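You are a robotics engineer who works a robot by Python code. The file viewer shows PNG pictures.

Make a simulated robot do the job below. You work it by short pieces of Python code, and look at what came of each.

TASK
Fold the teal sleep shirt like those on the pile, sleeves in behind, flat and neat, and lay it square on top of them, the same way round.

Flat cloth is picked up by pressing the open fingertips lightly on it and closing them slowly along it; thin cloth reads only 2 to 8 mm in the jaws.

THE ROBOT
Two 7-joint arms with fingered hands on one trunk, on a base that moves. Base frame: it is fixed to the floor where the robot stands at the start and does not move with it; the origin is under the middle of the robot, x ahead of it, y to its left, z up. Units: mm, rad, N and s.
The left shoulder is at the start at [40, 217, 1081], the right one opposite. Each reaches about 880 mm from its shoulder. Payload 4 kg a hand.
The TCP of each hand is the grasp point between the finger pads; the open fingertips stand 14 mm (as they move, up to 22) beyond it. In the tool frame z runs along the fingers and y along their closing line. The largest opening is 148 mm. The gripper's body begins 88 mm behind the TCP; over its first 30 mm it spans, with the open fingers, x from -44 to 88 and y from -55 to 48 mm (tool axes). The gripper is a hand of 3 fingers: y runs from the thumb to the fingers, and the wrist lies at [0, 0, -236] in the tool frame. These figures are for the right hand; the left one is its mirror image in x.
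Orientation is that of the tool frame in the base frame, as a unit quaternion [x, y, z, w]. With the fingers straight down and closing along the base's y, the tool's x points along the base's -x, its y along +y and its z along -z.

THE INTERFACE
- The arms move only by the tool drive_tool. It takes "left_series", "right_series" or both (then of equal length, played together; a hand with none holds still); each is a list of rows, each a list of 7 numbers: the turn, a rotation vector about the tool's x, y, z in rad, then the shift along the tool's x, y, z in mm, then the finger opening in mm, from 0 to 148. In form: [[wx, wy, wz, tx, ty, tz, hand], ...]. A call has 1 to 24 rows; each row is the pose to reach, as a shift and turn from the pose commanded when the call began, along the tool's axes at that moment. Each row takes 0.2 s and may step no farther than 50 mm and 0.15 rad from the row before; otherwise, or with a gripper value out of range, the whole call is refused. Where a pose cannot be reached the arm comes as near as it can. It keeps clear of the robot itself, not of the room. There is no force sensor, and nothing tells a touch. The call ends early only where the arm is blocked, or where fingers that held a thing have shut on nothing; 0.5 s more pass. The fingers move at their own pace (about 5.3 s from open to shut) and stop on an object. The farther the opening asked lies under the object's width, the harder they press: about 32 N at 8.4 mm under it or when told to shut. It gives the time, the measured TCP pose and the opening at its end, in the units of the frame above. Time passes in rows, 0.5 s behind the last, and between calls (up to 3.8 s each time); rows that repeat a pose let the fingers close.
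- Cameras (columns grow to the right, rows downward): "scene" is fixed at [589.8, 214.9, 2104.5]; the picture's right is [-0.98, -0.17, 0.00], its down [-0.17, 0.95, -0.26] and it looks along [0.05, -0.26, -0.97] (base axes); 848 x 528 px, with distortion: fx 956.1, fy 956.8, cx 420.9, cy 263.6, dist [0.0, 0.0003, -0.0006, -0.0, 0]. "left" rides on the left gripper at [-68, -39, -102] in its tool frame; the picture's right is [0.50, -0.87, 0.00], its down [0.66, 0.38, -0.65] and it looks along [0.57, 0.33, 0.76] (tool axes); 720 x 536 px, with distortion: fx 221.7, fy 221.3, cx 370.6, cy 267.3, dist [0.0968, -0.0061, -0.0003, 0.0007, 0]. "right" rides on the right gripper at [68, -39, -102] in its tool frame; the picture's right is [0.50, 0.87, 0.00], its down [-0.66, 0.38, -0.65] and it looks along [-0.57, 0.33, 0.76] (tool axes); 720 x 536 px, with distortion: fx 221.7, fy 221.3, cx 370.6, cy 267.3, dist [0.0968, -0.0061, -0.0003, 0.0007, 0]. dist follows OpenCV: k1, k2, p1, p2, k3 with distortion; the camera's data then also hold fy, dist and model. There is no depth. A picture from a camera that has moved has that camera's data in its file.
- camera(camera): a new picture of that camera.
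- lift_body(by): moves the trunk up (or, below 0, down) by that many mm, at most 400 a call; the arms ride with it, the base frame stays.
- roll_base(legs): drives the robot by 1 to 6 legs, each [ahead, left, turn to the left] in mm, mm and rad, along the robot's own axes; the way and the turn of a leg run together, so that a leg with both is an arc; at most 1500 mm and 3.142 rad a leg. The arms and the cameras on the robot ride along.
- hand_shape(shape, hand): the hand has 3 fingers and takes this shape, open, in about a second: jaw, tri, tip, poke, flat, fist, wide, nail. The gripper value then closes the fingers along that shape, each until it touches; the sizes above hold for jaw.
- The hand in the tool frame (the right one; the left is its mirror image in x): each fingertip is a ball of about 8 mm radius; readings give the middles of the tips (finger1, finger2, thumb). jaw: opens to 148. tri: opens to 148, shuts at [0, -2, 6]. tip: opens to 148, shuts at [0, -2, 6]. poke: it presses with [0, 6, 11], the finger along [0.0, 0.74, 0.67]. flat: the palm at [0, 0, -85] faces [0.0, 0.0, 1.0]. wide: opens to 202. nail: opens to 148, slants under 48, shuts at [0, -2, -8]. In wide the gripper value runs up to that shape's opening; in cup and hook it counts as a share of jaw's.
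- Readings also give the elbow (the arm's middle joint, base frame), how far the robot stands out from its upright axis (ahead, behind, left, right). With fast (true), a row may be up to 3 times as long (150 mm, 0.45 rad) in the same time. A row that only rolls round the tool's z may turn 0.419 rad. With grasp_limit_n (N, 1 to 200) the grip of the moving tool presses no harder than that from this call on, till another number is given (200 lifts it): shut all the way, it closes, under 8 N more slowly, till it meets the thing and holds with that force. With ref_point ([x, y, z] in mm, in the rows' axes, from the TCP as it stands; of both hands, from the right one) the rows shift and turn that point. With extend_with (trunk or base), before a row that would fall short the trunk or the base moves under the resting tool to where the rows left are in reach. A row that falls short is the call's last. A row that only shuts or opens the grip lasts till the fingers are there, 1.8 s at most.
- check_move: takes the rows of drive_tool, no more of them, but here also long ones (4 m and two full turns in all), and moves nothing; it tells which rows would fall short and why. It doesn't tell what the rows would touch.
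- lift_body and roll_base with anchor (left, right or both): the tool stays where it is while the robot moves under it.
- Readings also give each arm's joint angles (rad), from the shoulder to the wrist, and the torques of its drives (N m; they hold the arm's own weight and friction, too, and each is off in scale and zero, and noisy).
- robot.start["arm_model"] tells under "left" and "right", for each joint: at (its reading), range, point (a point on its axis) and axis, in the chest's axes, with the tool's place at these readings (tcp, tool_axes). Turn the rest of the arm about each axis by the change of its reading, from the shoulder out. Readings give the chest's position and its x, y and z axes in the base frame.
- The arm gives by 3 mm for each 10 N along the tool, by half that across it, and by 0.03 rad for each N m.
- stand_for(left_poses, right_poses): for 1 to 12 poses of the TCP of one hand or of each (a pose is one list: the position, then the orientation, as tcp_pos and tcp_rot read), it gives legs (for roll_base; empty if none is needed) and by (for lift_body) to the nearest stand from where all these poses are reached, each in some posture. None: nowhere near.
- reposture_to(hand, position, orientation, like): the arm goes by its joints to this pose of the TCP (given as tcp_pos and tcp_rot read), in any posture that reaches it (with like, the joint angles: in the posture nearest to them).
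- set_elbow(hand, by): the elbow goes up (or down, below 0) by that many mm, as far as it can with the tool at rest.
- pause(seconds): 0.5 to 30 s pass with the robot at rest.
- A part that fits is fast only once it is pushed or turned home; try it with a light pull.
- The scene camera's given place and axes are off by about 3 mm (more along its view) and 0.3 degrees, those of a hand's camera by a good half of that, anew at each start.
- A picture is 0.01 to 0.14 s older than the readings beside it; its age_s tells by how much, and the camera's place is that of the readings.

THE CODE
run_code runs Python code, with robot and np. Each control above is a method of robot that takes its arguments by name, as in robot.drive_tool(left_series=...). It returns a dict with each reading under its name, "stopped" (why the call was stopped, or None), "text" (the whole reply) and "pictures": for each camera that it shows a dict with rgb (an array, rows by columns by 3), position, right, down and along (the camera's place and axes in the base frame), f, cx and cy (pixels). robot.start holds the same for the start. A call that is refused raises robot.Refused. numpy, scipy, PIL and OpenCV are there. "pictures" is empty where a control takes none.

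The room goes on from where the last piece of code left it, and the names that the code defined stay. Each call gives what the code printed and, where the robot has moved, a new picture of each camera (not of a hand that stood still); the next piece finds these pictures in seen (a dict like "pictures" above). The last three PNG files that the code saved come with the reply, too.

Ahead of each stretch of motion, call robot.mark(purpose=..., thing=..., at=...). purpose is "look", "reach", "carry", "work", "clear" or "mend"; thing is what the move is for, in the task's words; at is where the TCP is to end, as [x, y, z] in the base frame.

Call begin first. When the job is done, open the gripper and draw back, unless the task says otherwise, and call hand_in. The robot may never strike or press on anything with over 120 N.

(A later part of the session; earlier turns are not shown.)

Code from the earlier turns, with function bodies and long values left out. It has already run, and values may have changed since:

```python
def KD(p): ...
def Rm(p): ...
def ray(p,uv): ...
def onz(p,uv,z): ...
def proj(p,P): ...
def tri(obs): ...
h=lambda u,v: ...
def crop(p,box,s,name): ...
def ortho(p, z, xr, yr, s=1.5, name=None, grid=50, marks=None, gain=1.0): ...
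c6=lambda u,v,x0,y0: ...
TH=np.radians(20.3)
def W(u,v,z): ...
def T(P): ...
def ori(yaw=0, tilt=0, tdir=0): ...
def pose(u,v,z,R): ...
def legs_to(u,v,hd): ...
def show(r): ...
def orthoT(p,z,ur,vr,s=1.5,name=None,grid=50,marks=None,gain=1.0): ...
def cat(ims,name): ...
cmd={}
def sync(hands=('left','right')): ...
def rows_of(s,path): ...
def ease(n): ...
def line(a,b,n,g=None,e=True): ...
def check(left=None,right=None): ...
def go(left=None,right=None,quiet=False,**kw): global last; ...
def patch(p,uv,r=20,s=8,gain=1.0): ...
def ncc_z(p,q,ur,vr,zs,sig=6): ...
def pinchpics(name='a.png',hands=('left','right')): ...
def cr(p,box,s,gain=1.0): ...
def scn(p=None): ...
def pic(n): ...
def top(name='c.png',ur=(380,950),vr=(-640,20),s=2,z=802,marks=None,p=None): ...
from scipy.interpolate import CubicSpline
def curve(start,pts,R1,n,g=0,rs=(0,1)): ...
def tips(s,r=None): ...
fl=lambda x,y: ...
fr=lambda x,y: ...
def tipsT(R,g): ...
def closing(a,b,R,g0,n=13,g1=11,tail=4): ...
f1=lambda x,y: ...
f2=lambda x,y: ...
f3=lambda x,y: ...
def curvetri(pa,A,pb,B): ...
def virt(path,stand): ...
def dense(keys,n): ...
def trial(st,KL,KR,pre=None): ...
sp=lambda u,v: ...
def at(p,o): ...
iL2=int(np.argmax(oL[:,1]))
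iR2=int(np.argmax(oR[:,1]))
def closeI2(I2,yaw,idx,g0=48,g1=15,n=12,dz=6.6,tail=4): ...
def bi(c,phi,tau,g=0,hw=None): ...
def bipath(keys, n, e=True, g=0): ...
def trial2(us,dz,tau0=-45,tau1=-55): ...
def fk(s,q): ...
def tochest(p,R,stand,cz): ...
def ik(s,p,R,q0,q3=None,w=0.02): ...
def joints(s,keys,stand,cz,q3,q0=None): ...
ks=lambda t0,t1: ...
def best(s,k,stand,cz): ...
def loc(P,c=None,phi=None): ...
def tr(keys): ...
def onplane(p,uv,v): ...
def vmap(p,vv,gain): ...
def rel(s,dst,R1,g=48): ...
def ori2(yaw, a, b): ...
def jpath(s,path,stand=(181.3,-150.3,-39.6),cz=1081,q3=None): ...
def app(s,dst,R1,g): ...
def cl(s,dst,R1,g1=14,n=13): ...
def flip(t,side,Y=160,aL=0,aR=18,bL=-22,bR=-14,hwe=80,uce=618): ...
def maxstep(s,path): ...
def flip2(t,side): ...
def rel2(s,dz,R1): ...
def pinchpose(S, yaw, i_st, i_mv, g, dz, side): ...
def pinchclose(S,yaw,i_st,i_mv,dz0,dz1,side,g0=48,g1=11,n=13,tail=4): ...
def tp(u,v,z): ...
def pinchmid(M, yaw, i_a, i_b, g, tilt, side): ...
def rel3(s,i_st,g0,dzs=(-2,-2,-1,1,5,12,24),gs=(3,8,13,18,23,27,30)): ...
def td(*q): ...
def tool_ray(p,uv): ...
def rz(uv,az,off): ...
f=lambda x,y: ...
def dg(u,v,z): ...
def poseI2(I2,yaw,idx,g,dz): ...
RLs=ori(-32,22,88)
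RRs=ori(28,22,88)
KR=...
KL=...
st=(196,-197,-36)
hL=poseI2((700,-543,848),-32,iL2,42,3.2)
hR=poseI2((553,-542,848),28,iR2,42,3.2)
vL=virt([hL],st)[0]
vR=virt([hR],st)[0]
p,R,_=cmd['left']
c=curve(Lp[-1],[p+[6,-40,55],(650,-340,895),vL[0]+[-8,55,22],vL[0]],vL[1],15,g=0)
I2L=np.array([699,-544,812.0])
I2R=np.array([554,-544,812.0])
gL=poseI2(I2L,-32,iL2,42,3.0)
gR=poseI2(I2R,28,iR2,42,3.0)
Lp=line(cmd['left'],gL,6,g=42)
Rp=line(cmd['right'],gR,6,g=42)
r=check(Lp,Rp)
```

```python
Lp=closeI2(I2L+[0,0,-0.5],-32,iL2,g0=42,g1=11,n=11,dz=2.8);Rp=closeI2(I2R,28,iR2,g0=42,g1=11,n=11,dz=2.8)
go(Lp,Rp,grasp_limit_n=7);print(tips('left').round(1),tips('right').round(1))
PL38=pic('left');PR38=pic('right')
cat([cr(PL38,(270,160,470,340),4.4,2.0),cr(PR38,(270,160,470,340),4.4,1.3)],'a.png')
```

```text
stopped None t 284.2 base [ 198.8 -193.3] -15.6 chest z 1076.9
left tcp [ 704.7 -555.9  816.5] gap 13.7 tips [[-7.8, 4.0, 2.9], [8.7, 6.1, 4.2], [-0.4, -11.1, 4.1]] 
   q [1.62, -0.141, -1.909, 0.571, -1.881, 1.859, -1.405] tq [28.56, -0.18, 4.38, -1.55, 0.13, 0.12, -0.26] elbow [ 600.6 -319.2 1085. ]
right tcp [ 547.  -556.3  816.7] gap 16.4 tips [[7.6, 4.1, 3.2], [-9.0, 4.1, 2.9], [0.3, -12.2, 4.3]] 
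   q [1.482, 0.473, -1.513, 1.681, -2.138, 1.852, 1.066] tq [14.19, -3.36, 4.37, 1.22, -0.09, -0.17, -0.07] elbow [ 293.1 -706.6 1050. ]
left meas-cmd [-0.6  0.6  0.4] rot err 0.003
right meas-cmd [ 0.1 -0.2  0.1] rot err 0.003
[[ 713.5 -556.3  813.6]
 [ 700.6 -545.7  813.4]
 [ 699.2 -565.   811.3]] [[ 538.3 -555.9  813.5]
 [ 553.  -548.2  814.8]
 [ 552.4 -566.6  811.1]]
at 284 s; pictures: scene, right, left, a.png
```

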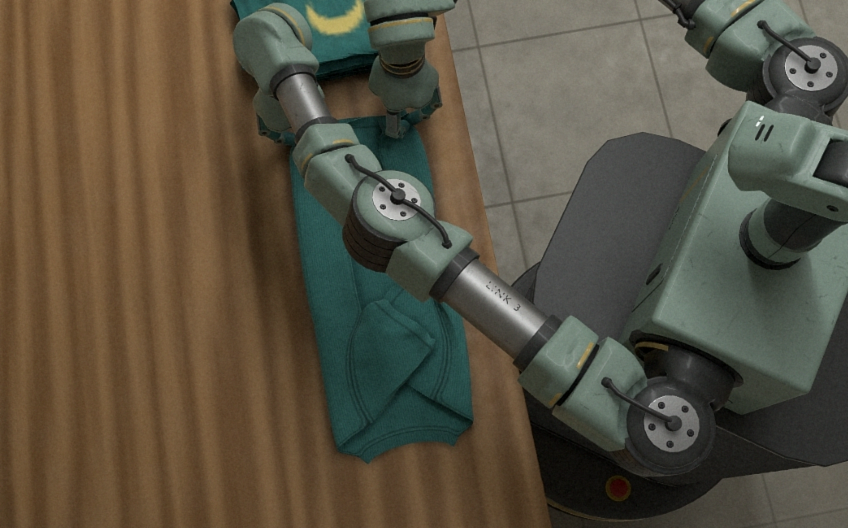

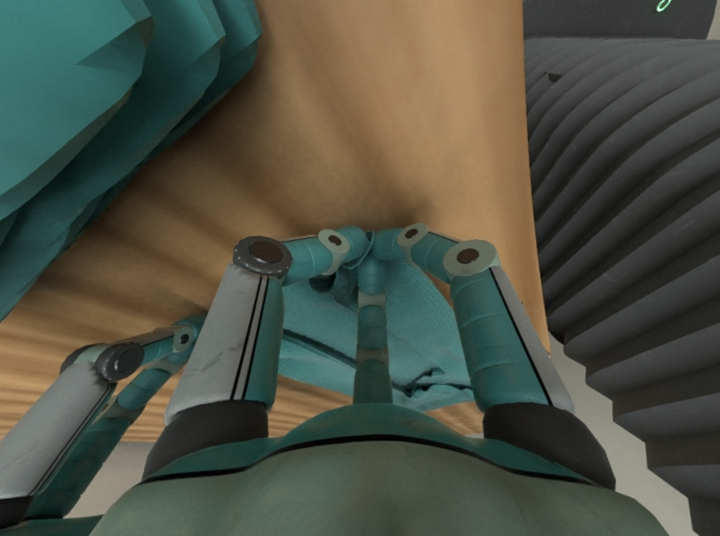

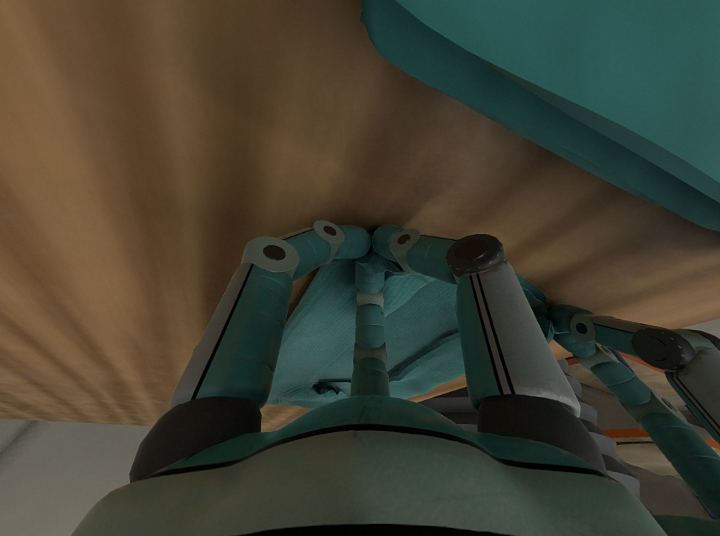

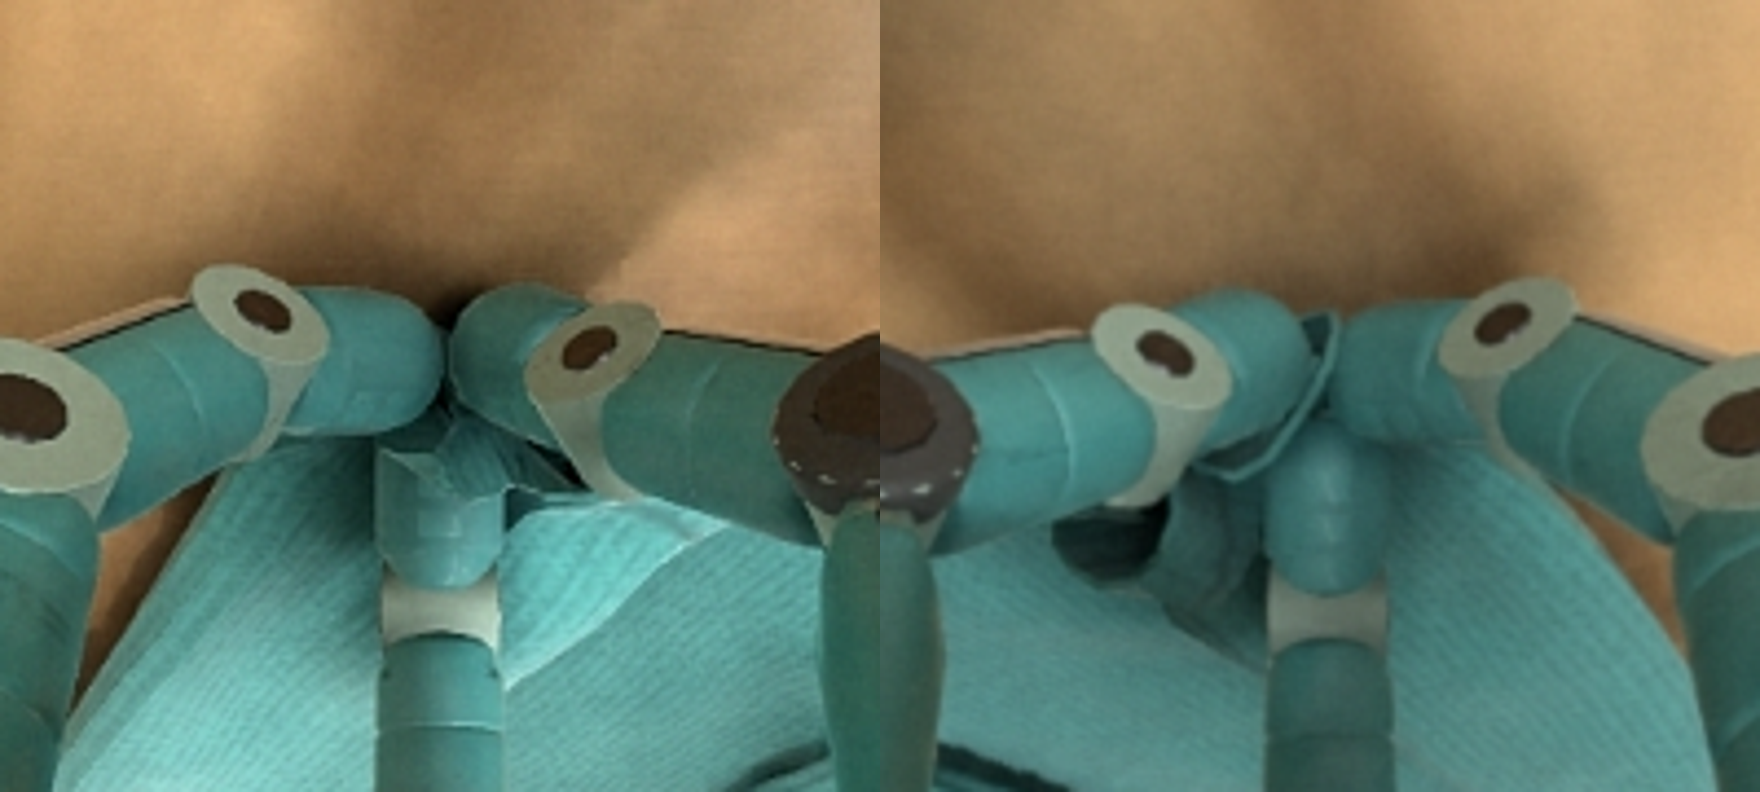

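```python
def foldpath(keys,n):
    K=np.array(keys,float);s=np.r_[0,np.cumsum(np.linalg.norm(np.diff(K[:,:2],axis=0),axis=1))];s/=s[-1]
    cs=CubicSpline(s,K,bc_type='natural');Lq=[];Rq=[]
    for v,z,tau in cs(ease(n)):
        du=1.5*(v+556)/420
        Lq.append((np.array([705.3+du,v,z]),ori(-32,tau,88),0));Rq.append((np.array([546.9+du,v,z]),ori(28,tau,88),0))
    return Lq,Rq
print(cmd['left'][0],cmd['right'][0],np.degrees((cmd['left'][1].inv()*ori(-32)).magnitude()))
keys=[(-556.3,816.4,6.9),(-549,850,6),(-505,905,4),(-435,945,2),(-350,960,2),(-270,945,3),(-200,905,5),(-172,880,7)]
Lp,Rp=foldpath(keys,24);print(maxstep('left',Lp));r=check(Lp,Rp)
for tau in (7,12,18):
  for v in(-150,-135):
    res=robot.check_move(left_series=rows_of('left',Lp[3::4]+[(np.array([707,v,843.]),ori(-32,tau,88),0)]),right_series=rows_of('right',Rp[3::4]+[(np.array([548.5,v,843.]),ori(28,tau,88),0)]))
    print(tau,v,' | '.join(x[:230] for x in res['text'].split('\n') if 'fingertips' not in x))
```

```text
[ 705.3 -556.6  816.1] [ 546.8 -556.1  816.6] 6.877485446068941
(np.float64(26.1), 0.012)
every row is in reach
left fingertips at the last pose, as now bent (base frame): [[729.0, 89.0, 877.0], [713.0, 94.0, 877.0], [718.0, 76.0, 875.0]]
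right fingertips at the last pose, as now bent (base frame): [[567.0, 27.0, 876.0], [577.0, 39.0, 877.0], [583.0, 22.0, 874.0]]
7 -150 every row is in reach
7 -135 right hand would fall short: row 7 (row 7: joint 2 at its end (1 is at the shoulder); short by 19.0 mm and 0.035 rad; no clear posture reaches the last pose from here; it does with the base 71.0 mm ahead and 71.0 to the left and t
12 -150 every row is in reach
12 -135 every row is in reach
18 -150 every row is in reach
18 -135 every row is in reach
at 284 s; pictures: scene
```

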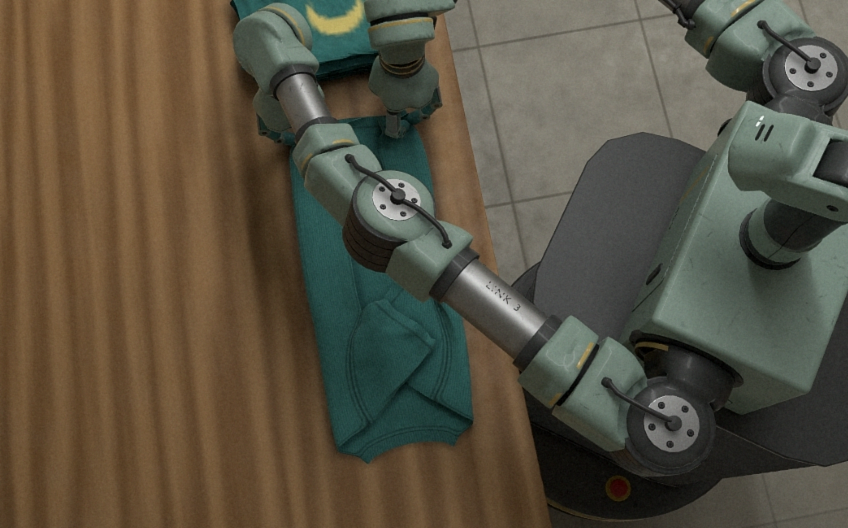

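```python
keys=[(-556.3,816.4,6.9),(-549,850,6),(-505,905,4),(-435,945,2),(-350,960,2),(-270,943,3),(-215,910,5),(-182,878,7)]
Lp,Rp=foldpath(keys,24)
robot.mark(purpose='work',thing='fold the hem up to the shoulders',at=list(map(float,W(707,-140,843))))
go(Lp,Rp)
PL39=pic('left');PR39=pic('right');PS39=pic('scene')
top('c.png',ur=(440,820),vr=(-520,-20),s=2.8,z=810,p=PS39)
cat([cr(PL39,(200,60,560,400),2.5,2.0),cr(PR39,(180,60,540,400),2.5,1.3)],'a.png')
```

```text
stopped None t 290.4 base [ 198.8 -193.3] -15.6 chest z 1076.9
left tcp [ 705.1 -179.5  877.9] gap 13.3 tips [[-7.8, 4.0, 2.9], [8.7, 6.1, 4.2], [-0.4, -10.7, 3.7]] 
   q [1.963, 1.002, -1.957, 2.103, -2.012, 1.874, -1.047] tq [18.08, -3.49, 8.95, -1.15, 0.18, 0.1, -0.24] elbow [ 699.6   69.6 1151. ]
right tcp [ 548.9 -181.2  877.4] gap 11.3 tips [[7.3, 3.4, 3.7], [-8.9, 5.0, 4.7], [-0.4, -10.6, 5.3]] 
   q [1.536, -0.333, -1.426, 1.677, -2.211, 1.965, 1.815] tq [11.9, -3.07, 4.74, 1.23, -0.03, -0.14, -0.04] elbow [ 460.8 -472.2 1070. ]
left meas-cmd [-1.5  2.5 -0.1] rot err 0.002
right meas-cmd [ 0.7  0.8 -0.6] rot err 0.005
at 291 s; pictures: scene, right, left, c.png, a.png
```

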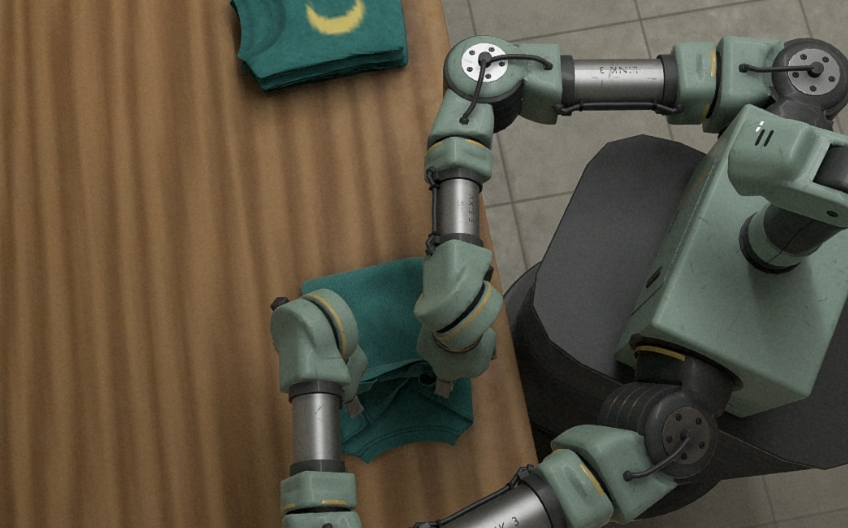

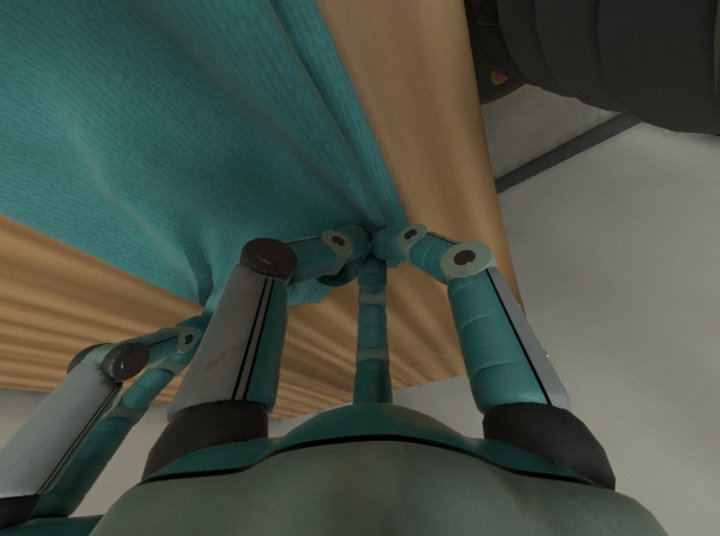

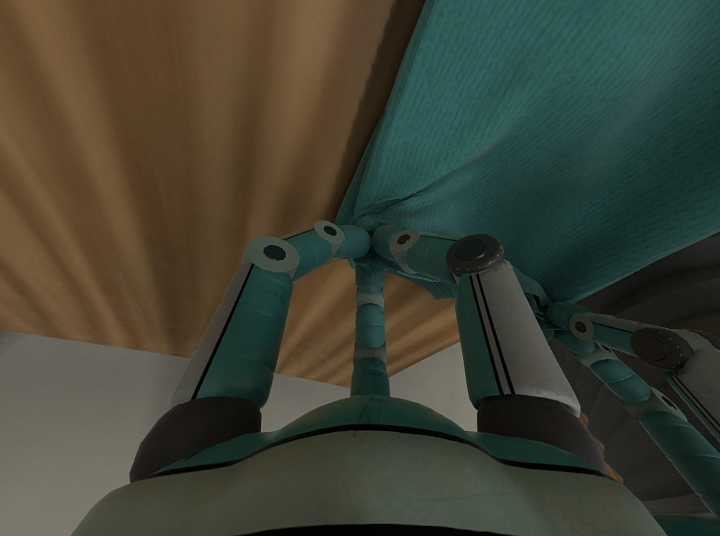

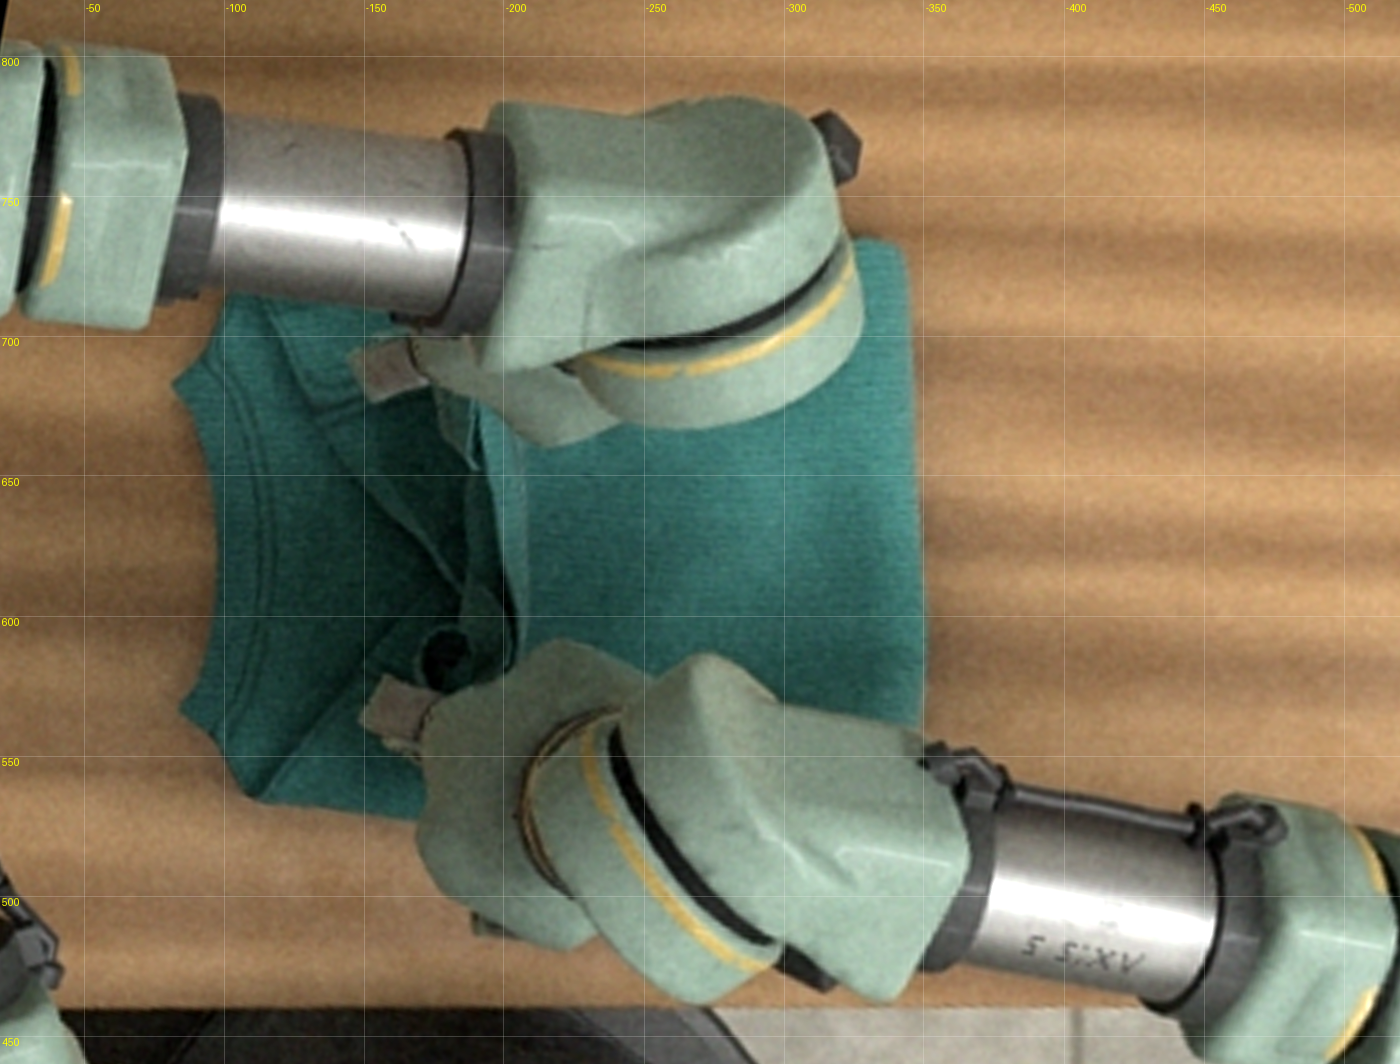

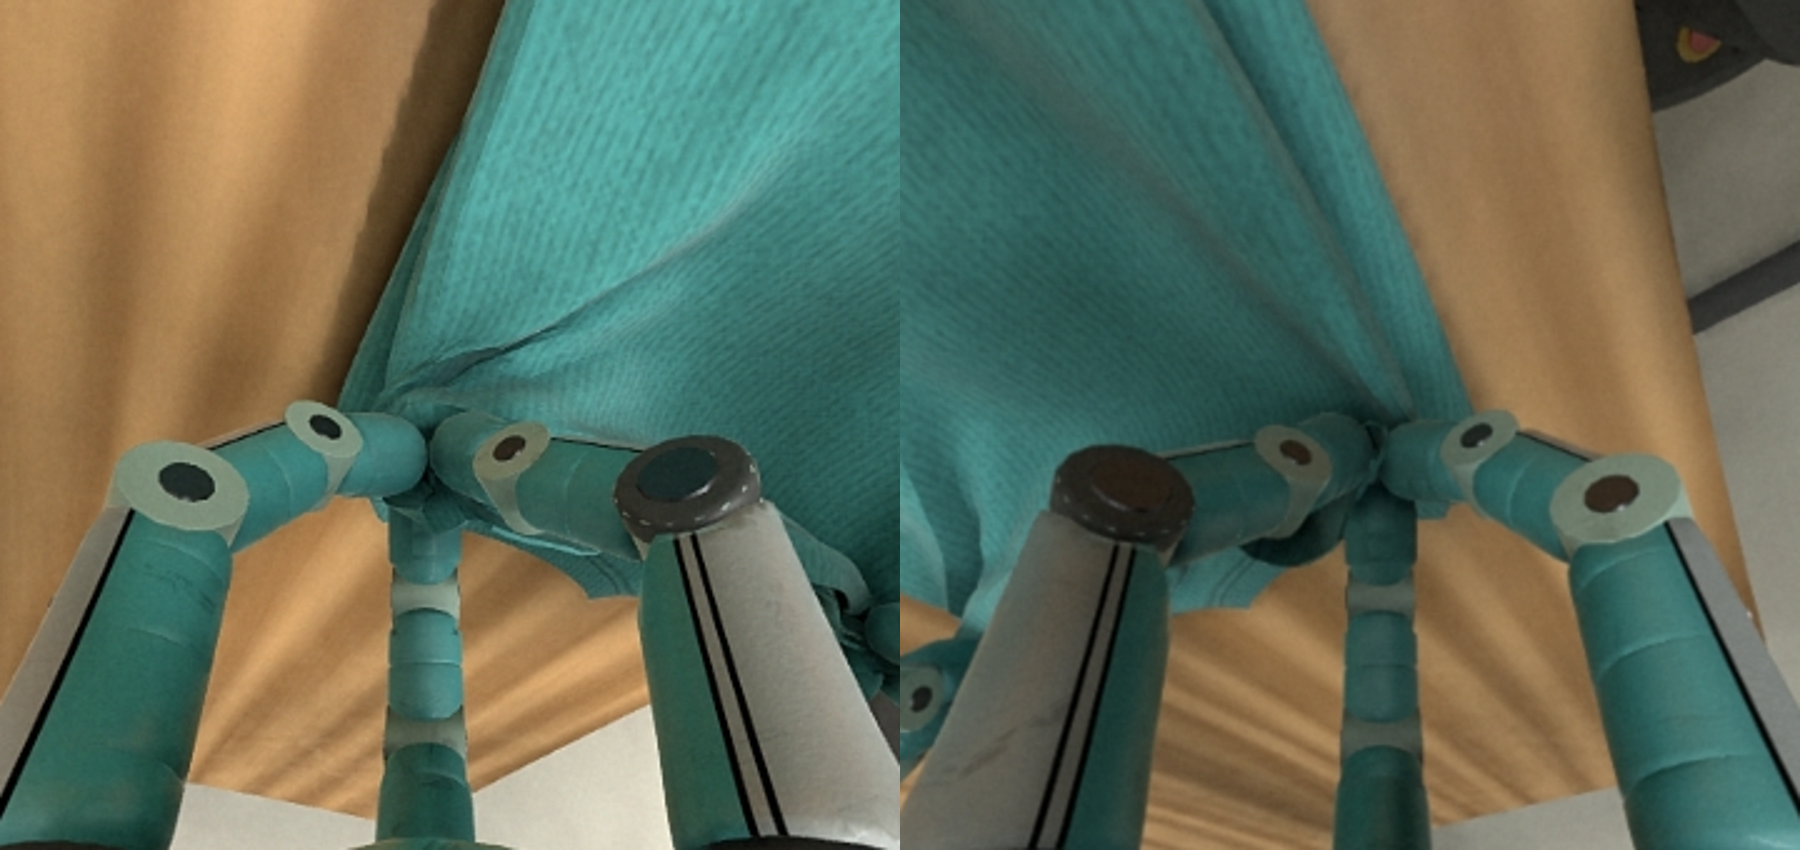

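```python
Lp=curve(cmd['left'],[(707,-160,858),(707.5,-143,836)],ori(-32,11,88),7,g=0)
Rp=curve(cmd['right'],[(548.3,-161,858),(548,-145,836)],ori(28,11,88),7,g=0)
r=check(Lp,Rp)
if 'every row' in r['text']:
    go(Lp,Rp)
    PL40=pic('left');PR40=pic('right');PS40=pic('scene')
    top('c.png',ur=(480,780),vr=(-420,-40),s=3.6,z=815,p=PS40)
    cat([cr(PL40,(200,20,560,400),2.5,2.0),cr(PR40,(180,20,540,400),2.5,1.3)],'a.png')
```

```text
every row is in reach
left fingertips at the last pose, as now bent (base frame): [[720.0, 116.0, 833.0], [703.0, 122.0, 834.0], [709.0, 105.0, 830.0]]
right fingertips at the last pose, as now bent (base frame): [[557.0, 53.0, 831.0], [567.0, 65.0, 833.0], [573.0, 49.0, 829.0]]
stopped None t 292.5 base [ 198.8 -193.3] -15.6 chest z 1076.5
left tcp [ 706.5 -140.1  835.9] gap 13.3 tips [[-7.8, 4.0, 2.9], [8.7, 6.1, 4.2], [-0.4, -10.7, 3.7]] 
   q [1.909, 1.063, -2.035, 2.142, -2.105, 1.859, -1.054] tq [16.95, -3.42, 8.12, -0.34, 0.04, 0.1, -0.21] elbow [ 695.8   88.1 1131. ]
right tcp [ 548.7 -144.6  835.7] gap 11.3 tips [[7.3, 3.4, 3.7], [-8.9, 5.0, 4.7], [-0.4, -10.6, 5.3]] 
   q [1.405, -0.384, -1.47, 1.648, -2.295, 1.894, 1.857] tq [10.71, -5.49, 4.39, 1.39, -0.18, -0.15, -0.13] elbow [ 461.8 -452.3 1026. ]
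left meas-cmd [-1.   2.9 -0.1] rot err 0.003
right meas-cmd [ 0.7  0.4 -0.3] rot err 0.005
at 293 s; pictures: scene, right, left, c.png, a.png
```

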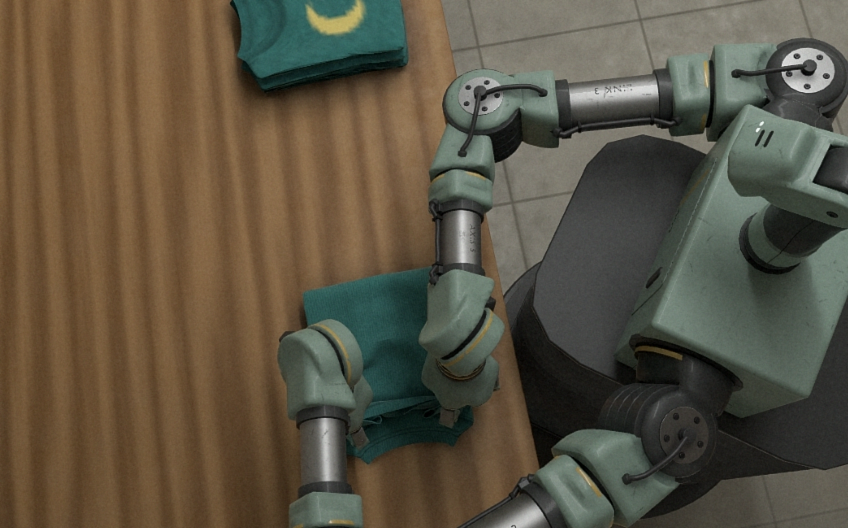

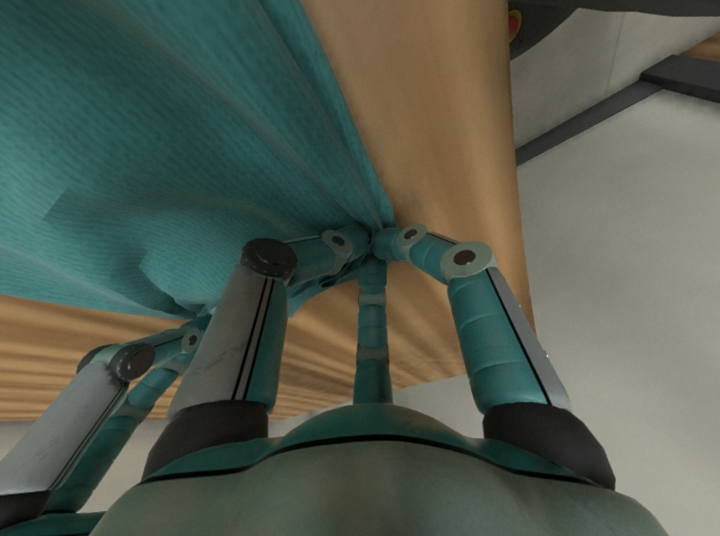

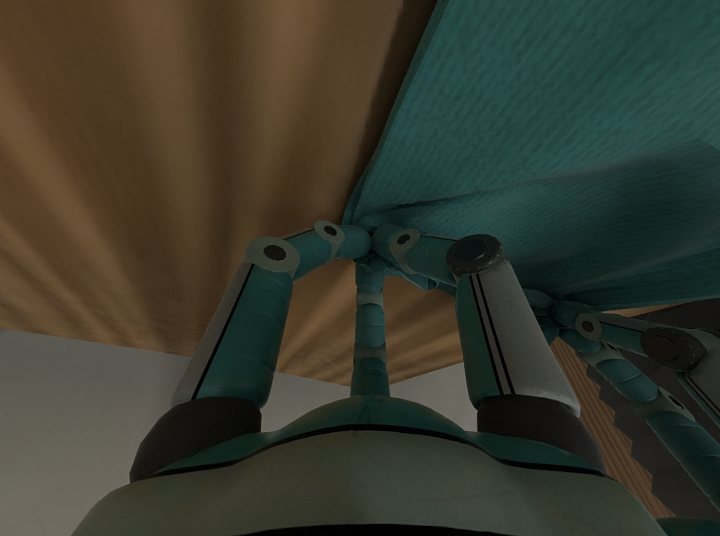

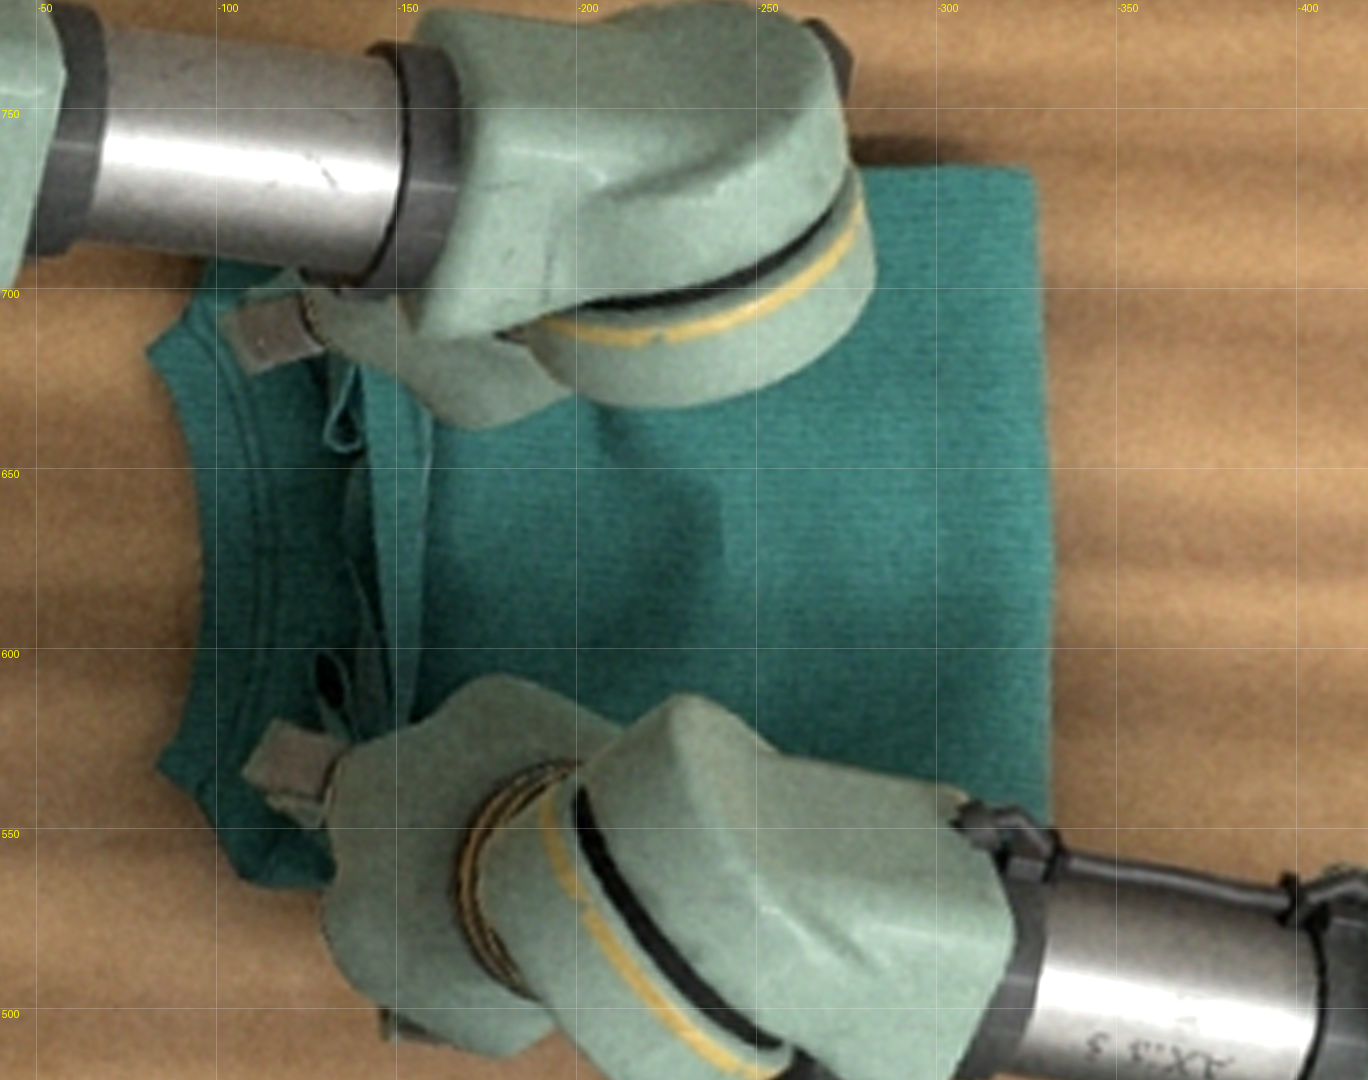

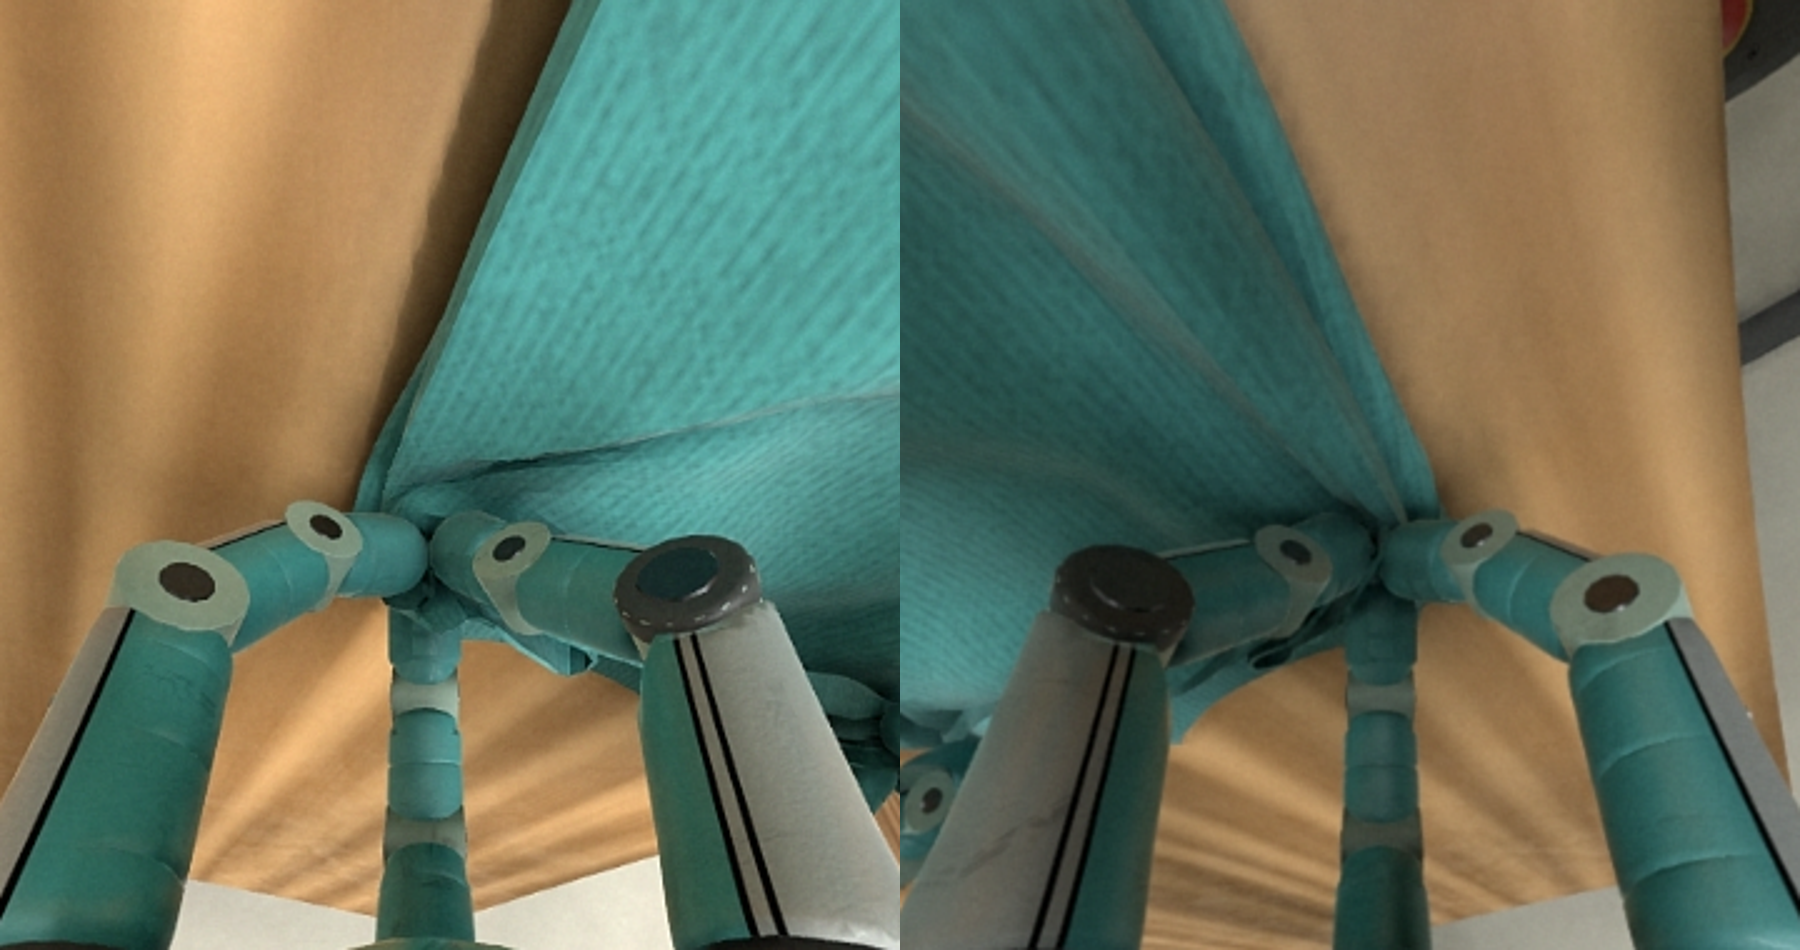

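```python
def relthumb(s,yaw,tau0,tau1,g0,g1,n,d):
    p,R,_=cmd[s];S=p+tipsT(R,g0)[2];out=[]
    for i in range(n):
        t=(i+1)/n;g=g0+(g1-g0)*t;R=ori(yaw,tau0+(tau1-tau0)*t,88)
        out.append((S+np.array(d)*t-tipsT(R,g)[2],R,g))
    return out
Lp=relthumb('left',-32,11,22,13,48,9,(-2,3,1));Rp=relthumb('right',28,11,22,12,48,9,(2,3,1))
print((Lp[-1][0]+tipsT(Lp[-1][1],48)).round(1),(Rp[-1][0]+tipsT(Rp[-1][1],48)).round(1))
r=check(Lp,Rp)
if 'every row' in r['text']:
    go(Lp,Rp)
    PL41=pic('left');PR41=pic('right');PS41=pic('scene')
    top('c.png',ur=(480,780),vr=(-420,-40),s=3.6,z=815,p=PS41)
    cat([cr(PL41,(240,100,560,380),2.8,2.0),cr(PR41,(180,100,500,380),2.8,1.3)],'a.png')
```

```text
[[ 699.7  -99.6  849.5]
 [ 746.7 -126.9  839.1]
 [ 697.9 -150.9  828.7]] [[ 509.5 -125.6  839.2]
 [ 558.4 -101.6  849.6]
 [ 556.6 -153.   828.8]]
every row is in reach
left fingertips at the last pose, as now bent (base frame): [[721.0, 133.0, 841.0], [705.0, 139.0, 844.0], [710.0, 122.0, 838.0]]
right fingertips at the last pose, as now bent (base frame): [[545.0, 66.0, 840.0], [555.0, 78.0, 844.0], [560.0, 63.0, 836.0]]
stopped None t 295.1 base [ 198.8 -193.3] -15.6 chest z 1076.5
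left tcp [ 714.2 -125.3  844.4] gap 48.4 tips [[-26.6, 15.8, 6.2], [25.8, 16.3, 5.5], [-0.7, -31.4, 6.2]] 
   q [1.957, 0.953, -2.133, 2.075, -2.133, 2.009, -1.121] tq [19.08, -3.58, 8.43, -0.54, 0.17, 0.24, -0.25] elbow [ 704.5   53.9 1150. ]
right tcp [ 542.7 -128.3  844. ] gap 48.2 tips [[28.2, 16.7, 5.6], [-28.5, 16.5, 5.8], [0.1, -32.2, 6.0]] 
   q [1.293, -0.318, -1.393, 1.735, -2.3, 1.799, 1.888] tq [11.57, -5.93, 4.64, 2.47, -0.03, -0.2, -0.03] elbow [ 450.4 -471.5  990. ]
left meas-cmd [-0.5  2.8 -0.3] rot err 0.002
right meas-cmd [ 1.2  0.7 -0.7] rot err 0.002
at 295 s; pictures: scene, right, left, c.png, a.png
```

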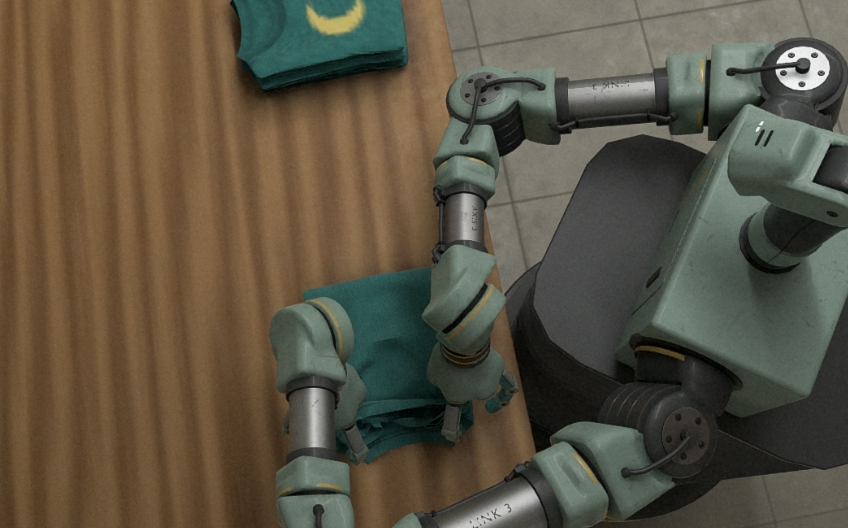

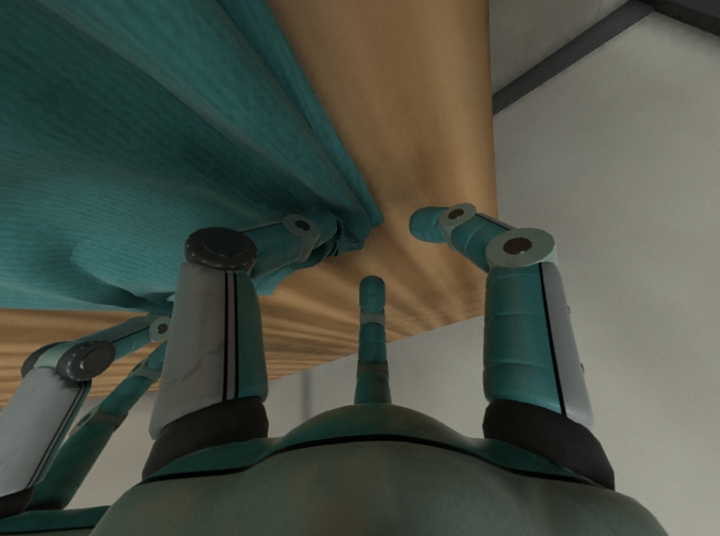

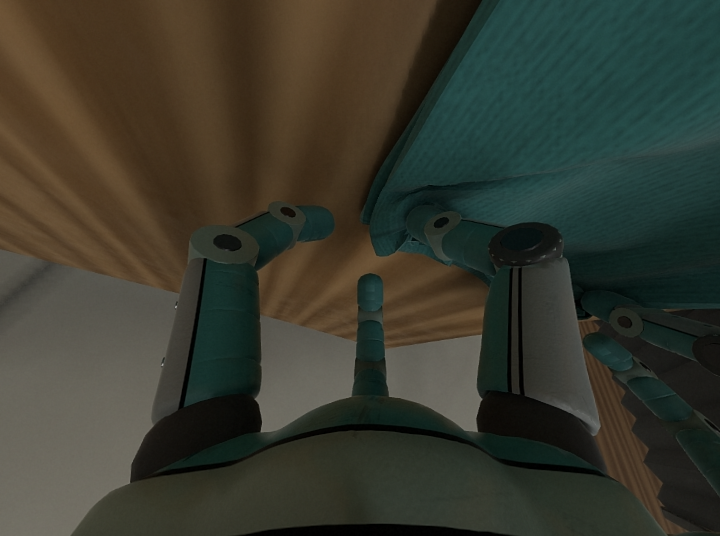

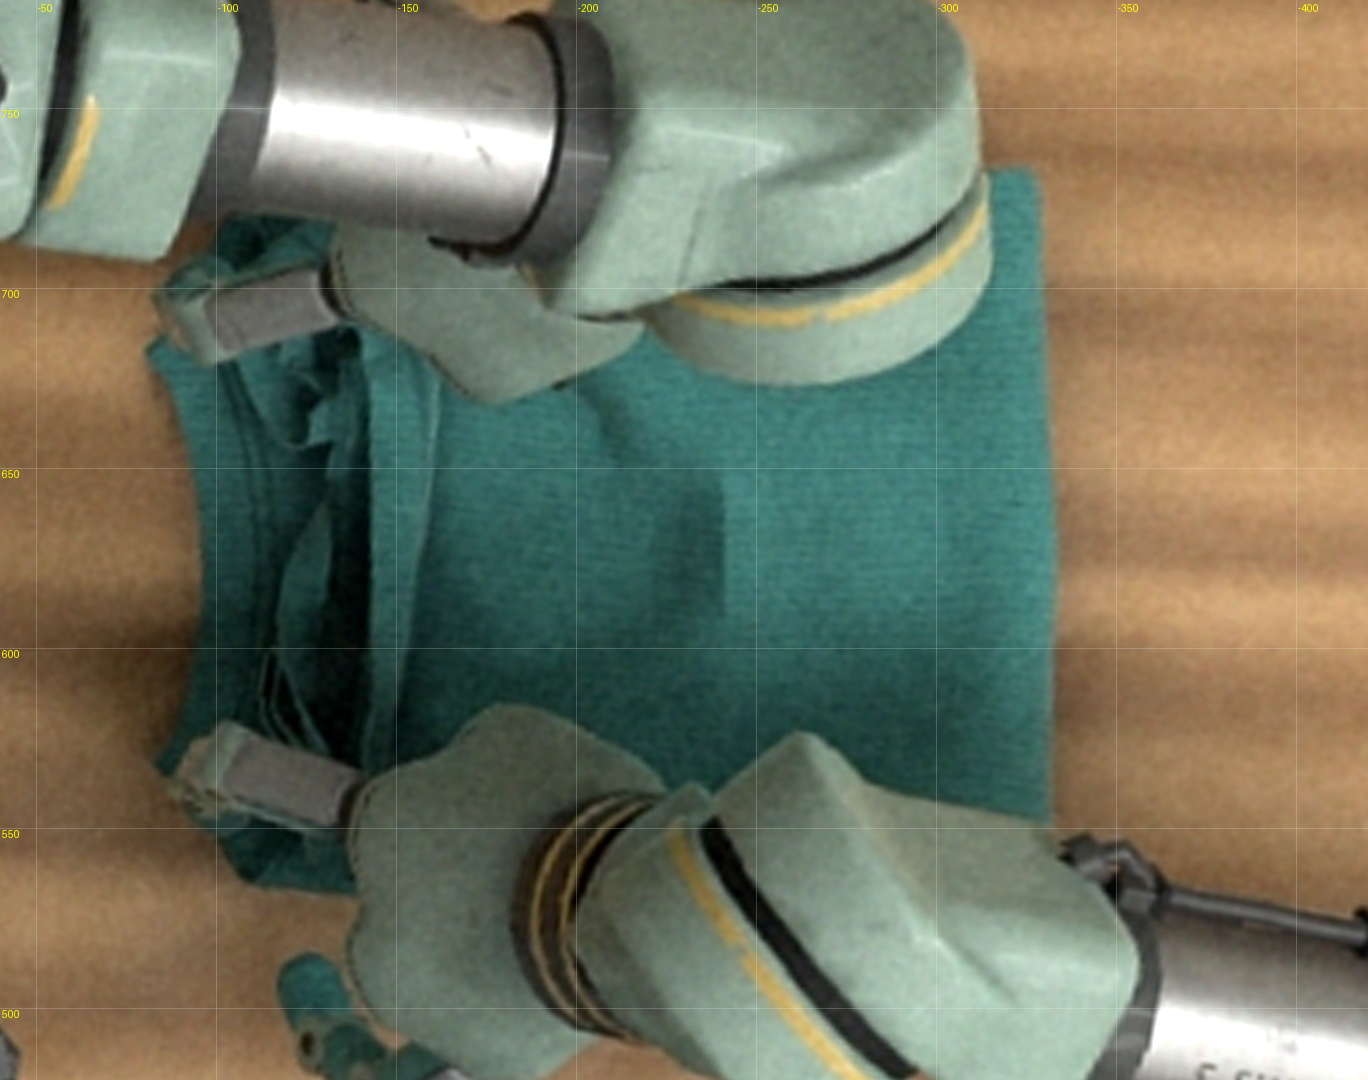

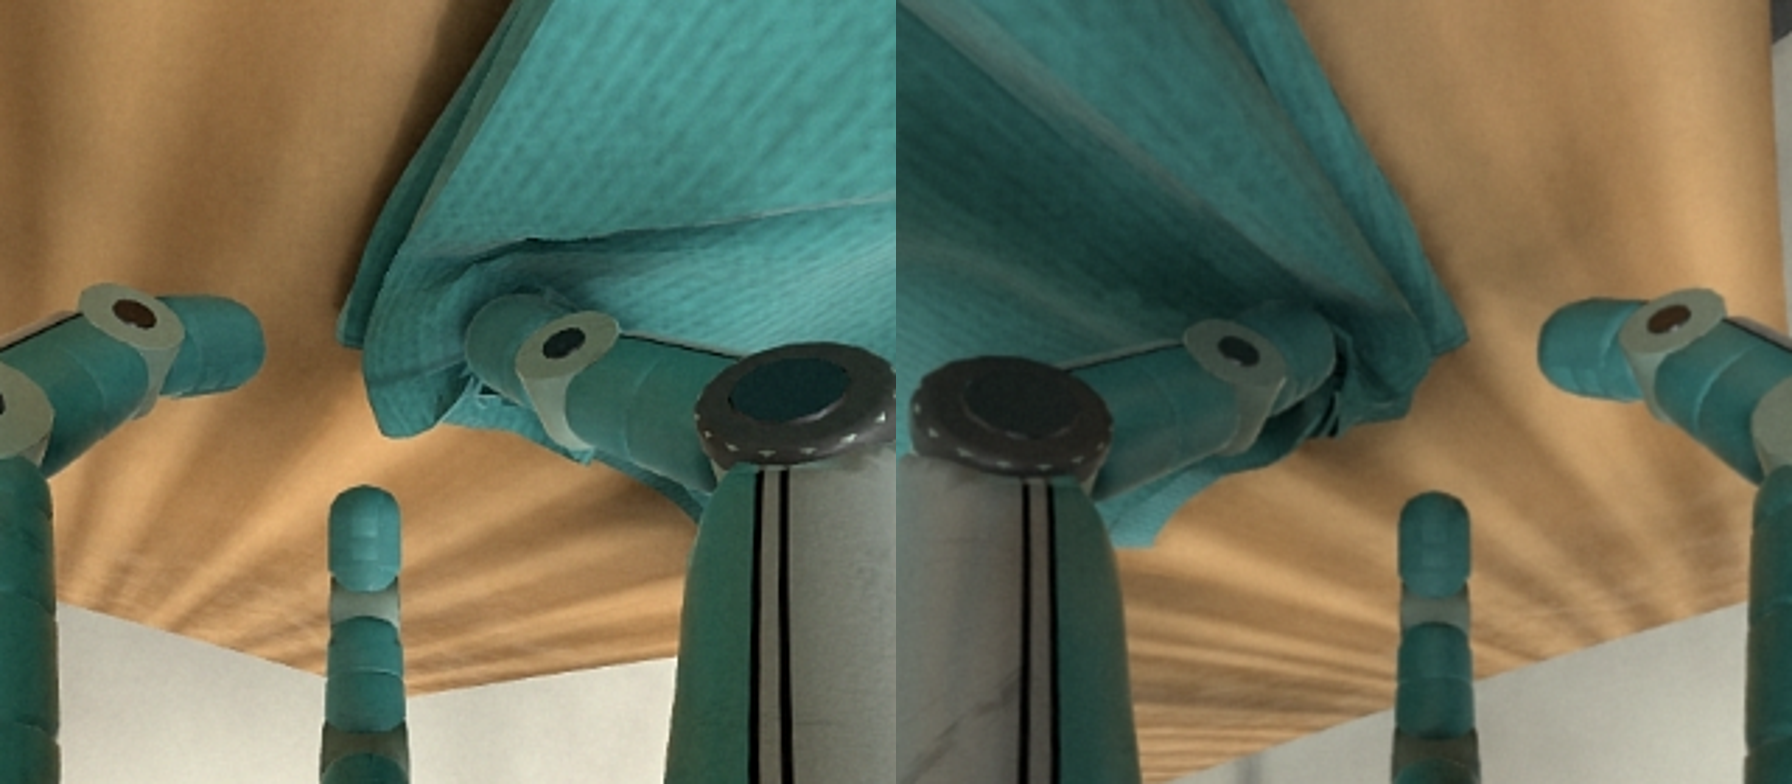

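```python
RLs=ori(-32,22,88);RRs=ori(28,22,88);oLs=tipsT(RLs,48)[2];oRs=tipsT(RRs,48)[2]
Lp=curve(cmd['left'],[np.array(q)-oLs for q in((688,-141,828),(680,-125,827),(677,-108,825.5),(676,-94,825))],RLs,10,g=48)
Rp=curve(cmd['right'],[np.array(q)-oRs for q in((565,-141,828),(572,-125,827),(575,-108,825.5),(576,-94,825))],RRs,10,g=48)
Lp+=curve(Lp[-1],[np.array(q)-oLs for q in((677,-91,840),(690,-118,870))],RLs,5,g=48)
Rp+=curve(Rp[-1],[np.array(q)-oRs for q in((575,-91,840),(560,-120,870))],RRs,5,g=48)
print(Lp[9][0].round(),Rp[9][0].round())
r=check(Lp,Rp)
if 'every row' in r['text']:
    robot.mark(purpose='work',thing='smooth the hem flat',at=list(map(float,W(*Lp[9][0]))))
    go(Lp,Rp)
    PL42=pic('left');PR42=pic('right');PS42=pic('scene')
    top('c.png',ur=(480,780),vr=(-420,-40),s=3.6,z=815,p=PS42)
    cat([cr(PL42,(280,60,600,340),2.8,2.0),cr(PR42,(140,60,460,340),2.8,1.3)],'a.png')
```

```text
[693. -71. 841.] [561. -70. 841.]
right hand would fall short: row 7, 8, 9, 10, 11, 12, 13 (row 7: joint 2 at its end (1 is at the shoulder); short by 6.0 mm and 0.0 rad; another posture of the arm reaches the last pose; with extend_with the robot looks for a place from which the rows are in reach)
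left fingertips at the last pose, as now bent (base frame): [[723.0, 171.0, 880.0], [671.0, 180.0, 890.0], [686.0, 131.0, 870.0]]
right fingertips at the last pose, as now bent (base frame): [[514.0, 92.0, 880.0], [551.0, 131.0, 890.0], [567.0, 82.0, 869.0]]
at 295 s; pictures: scene
```

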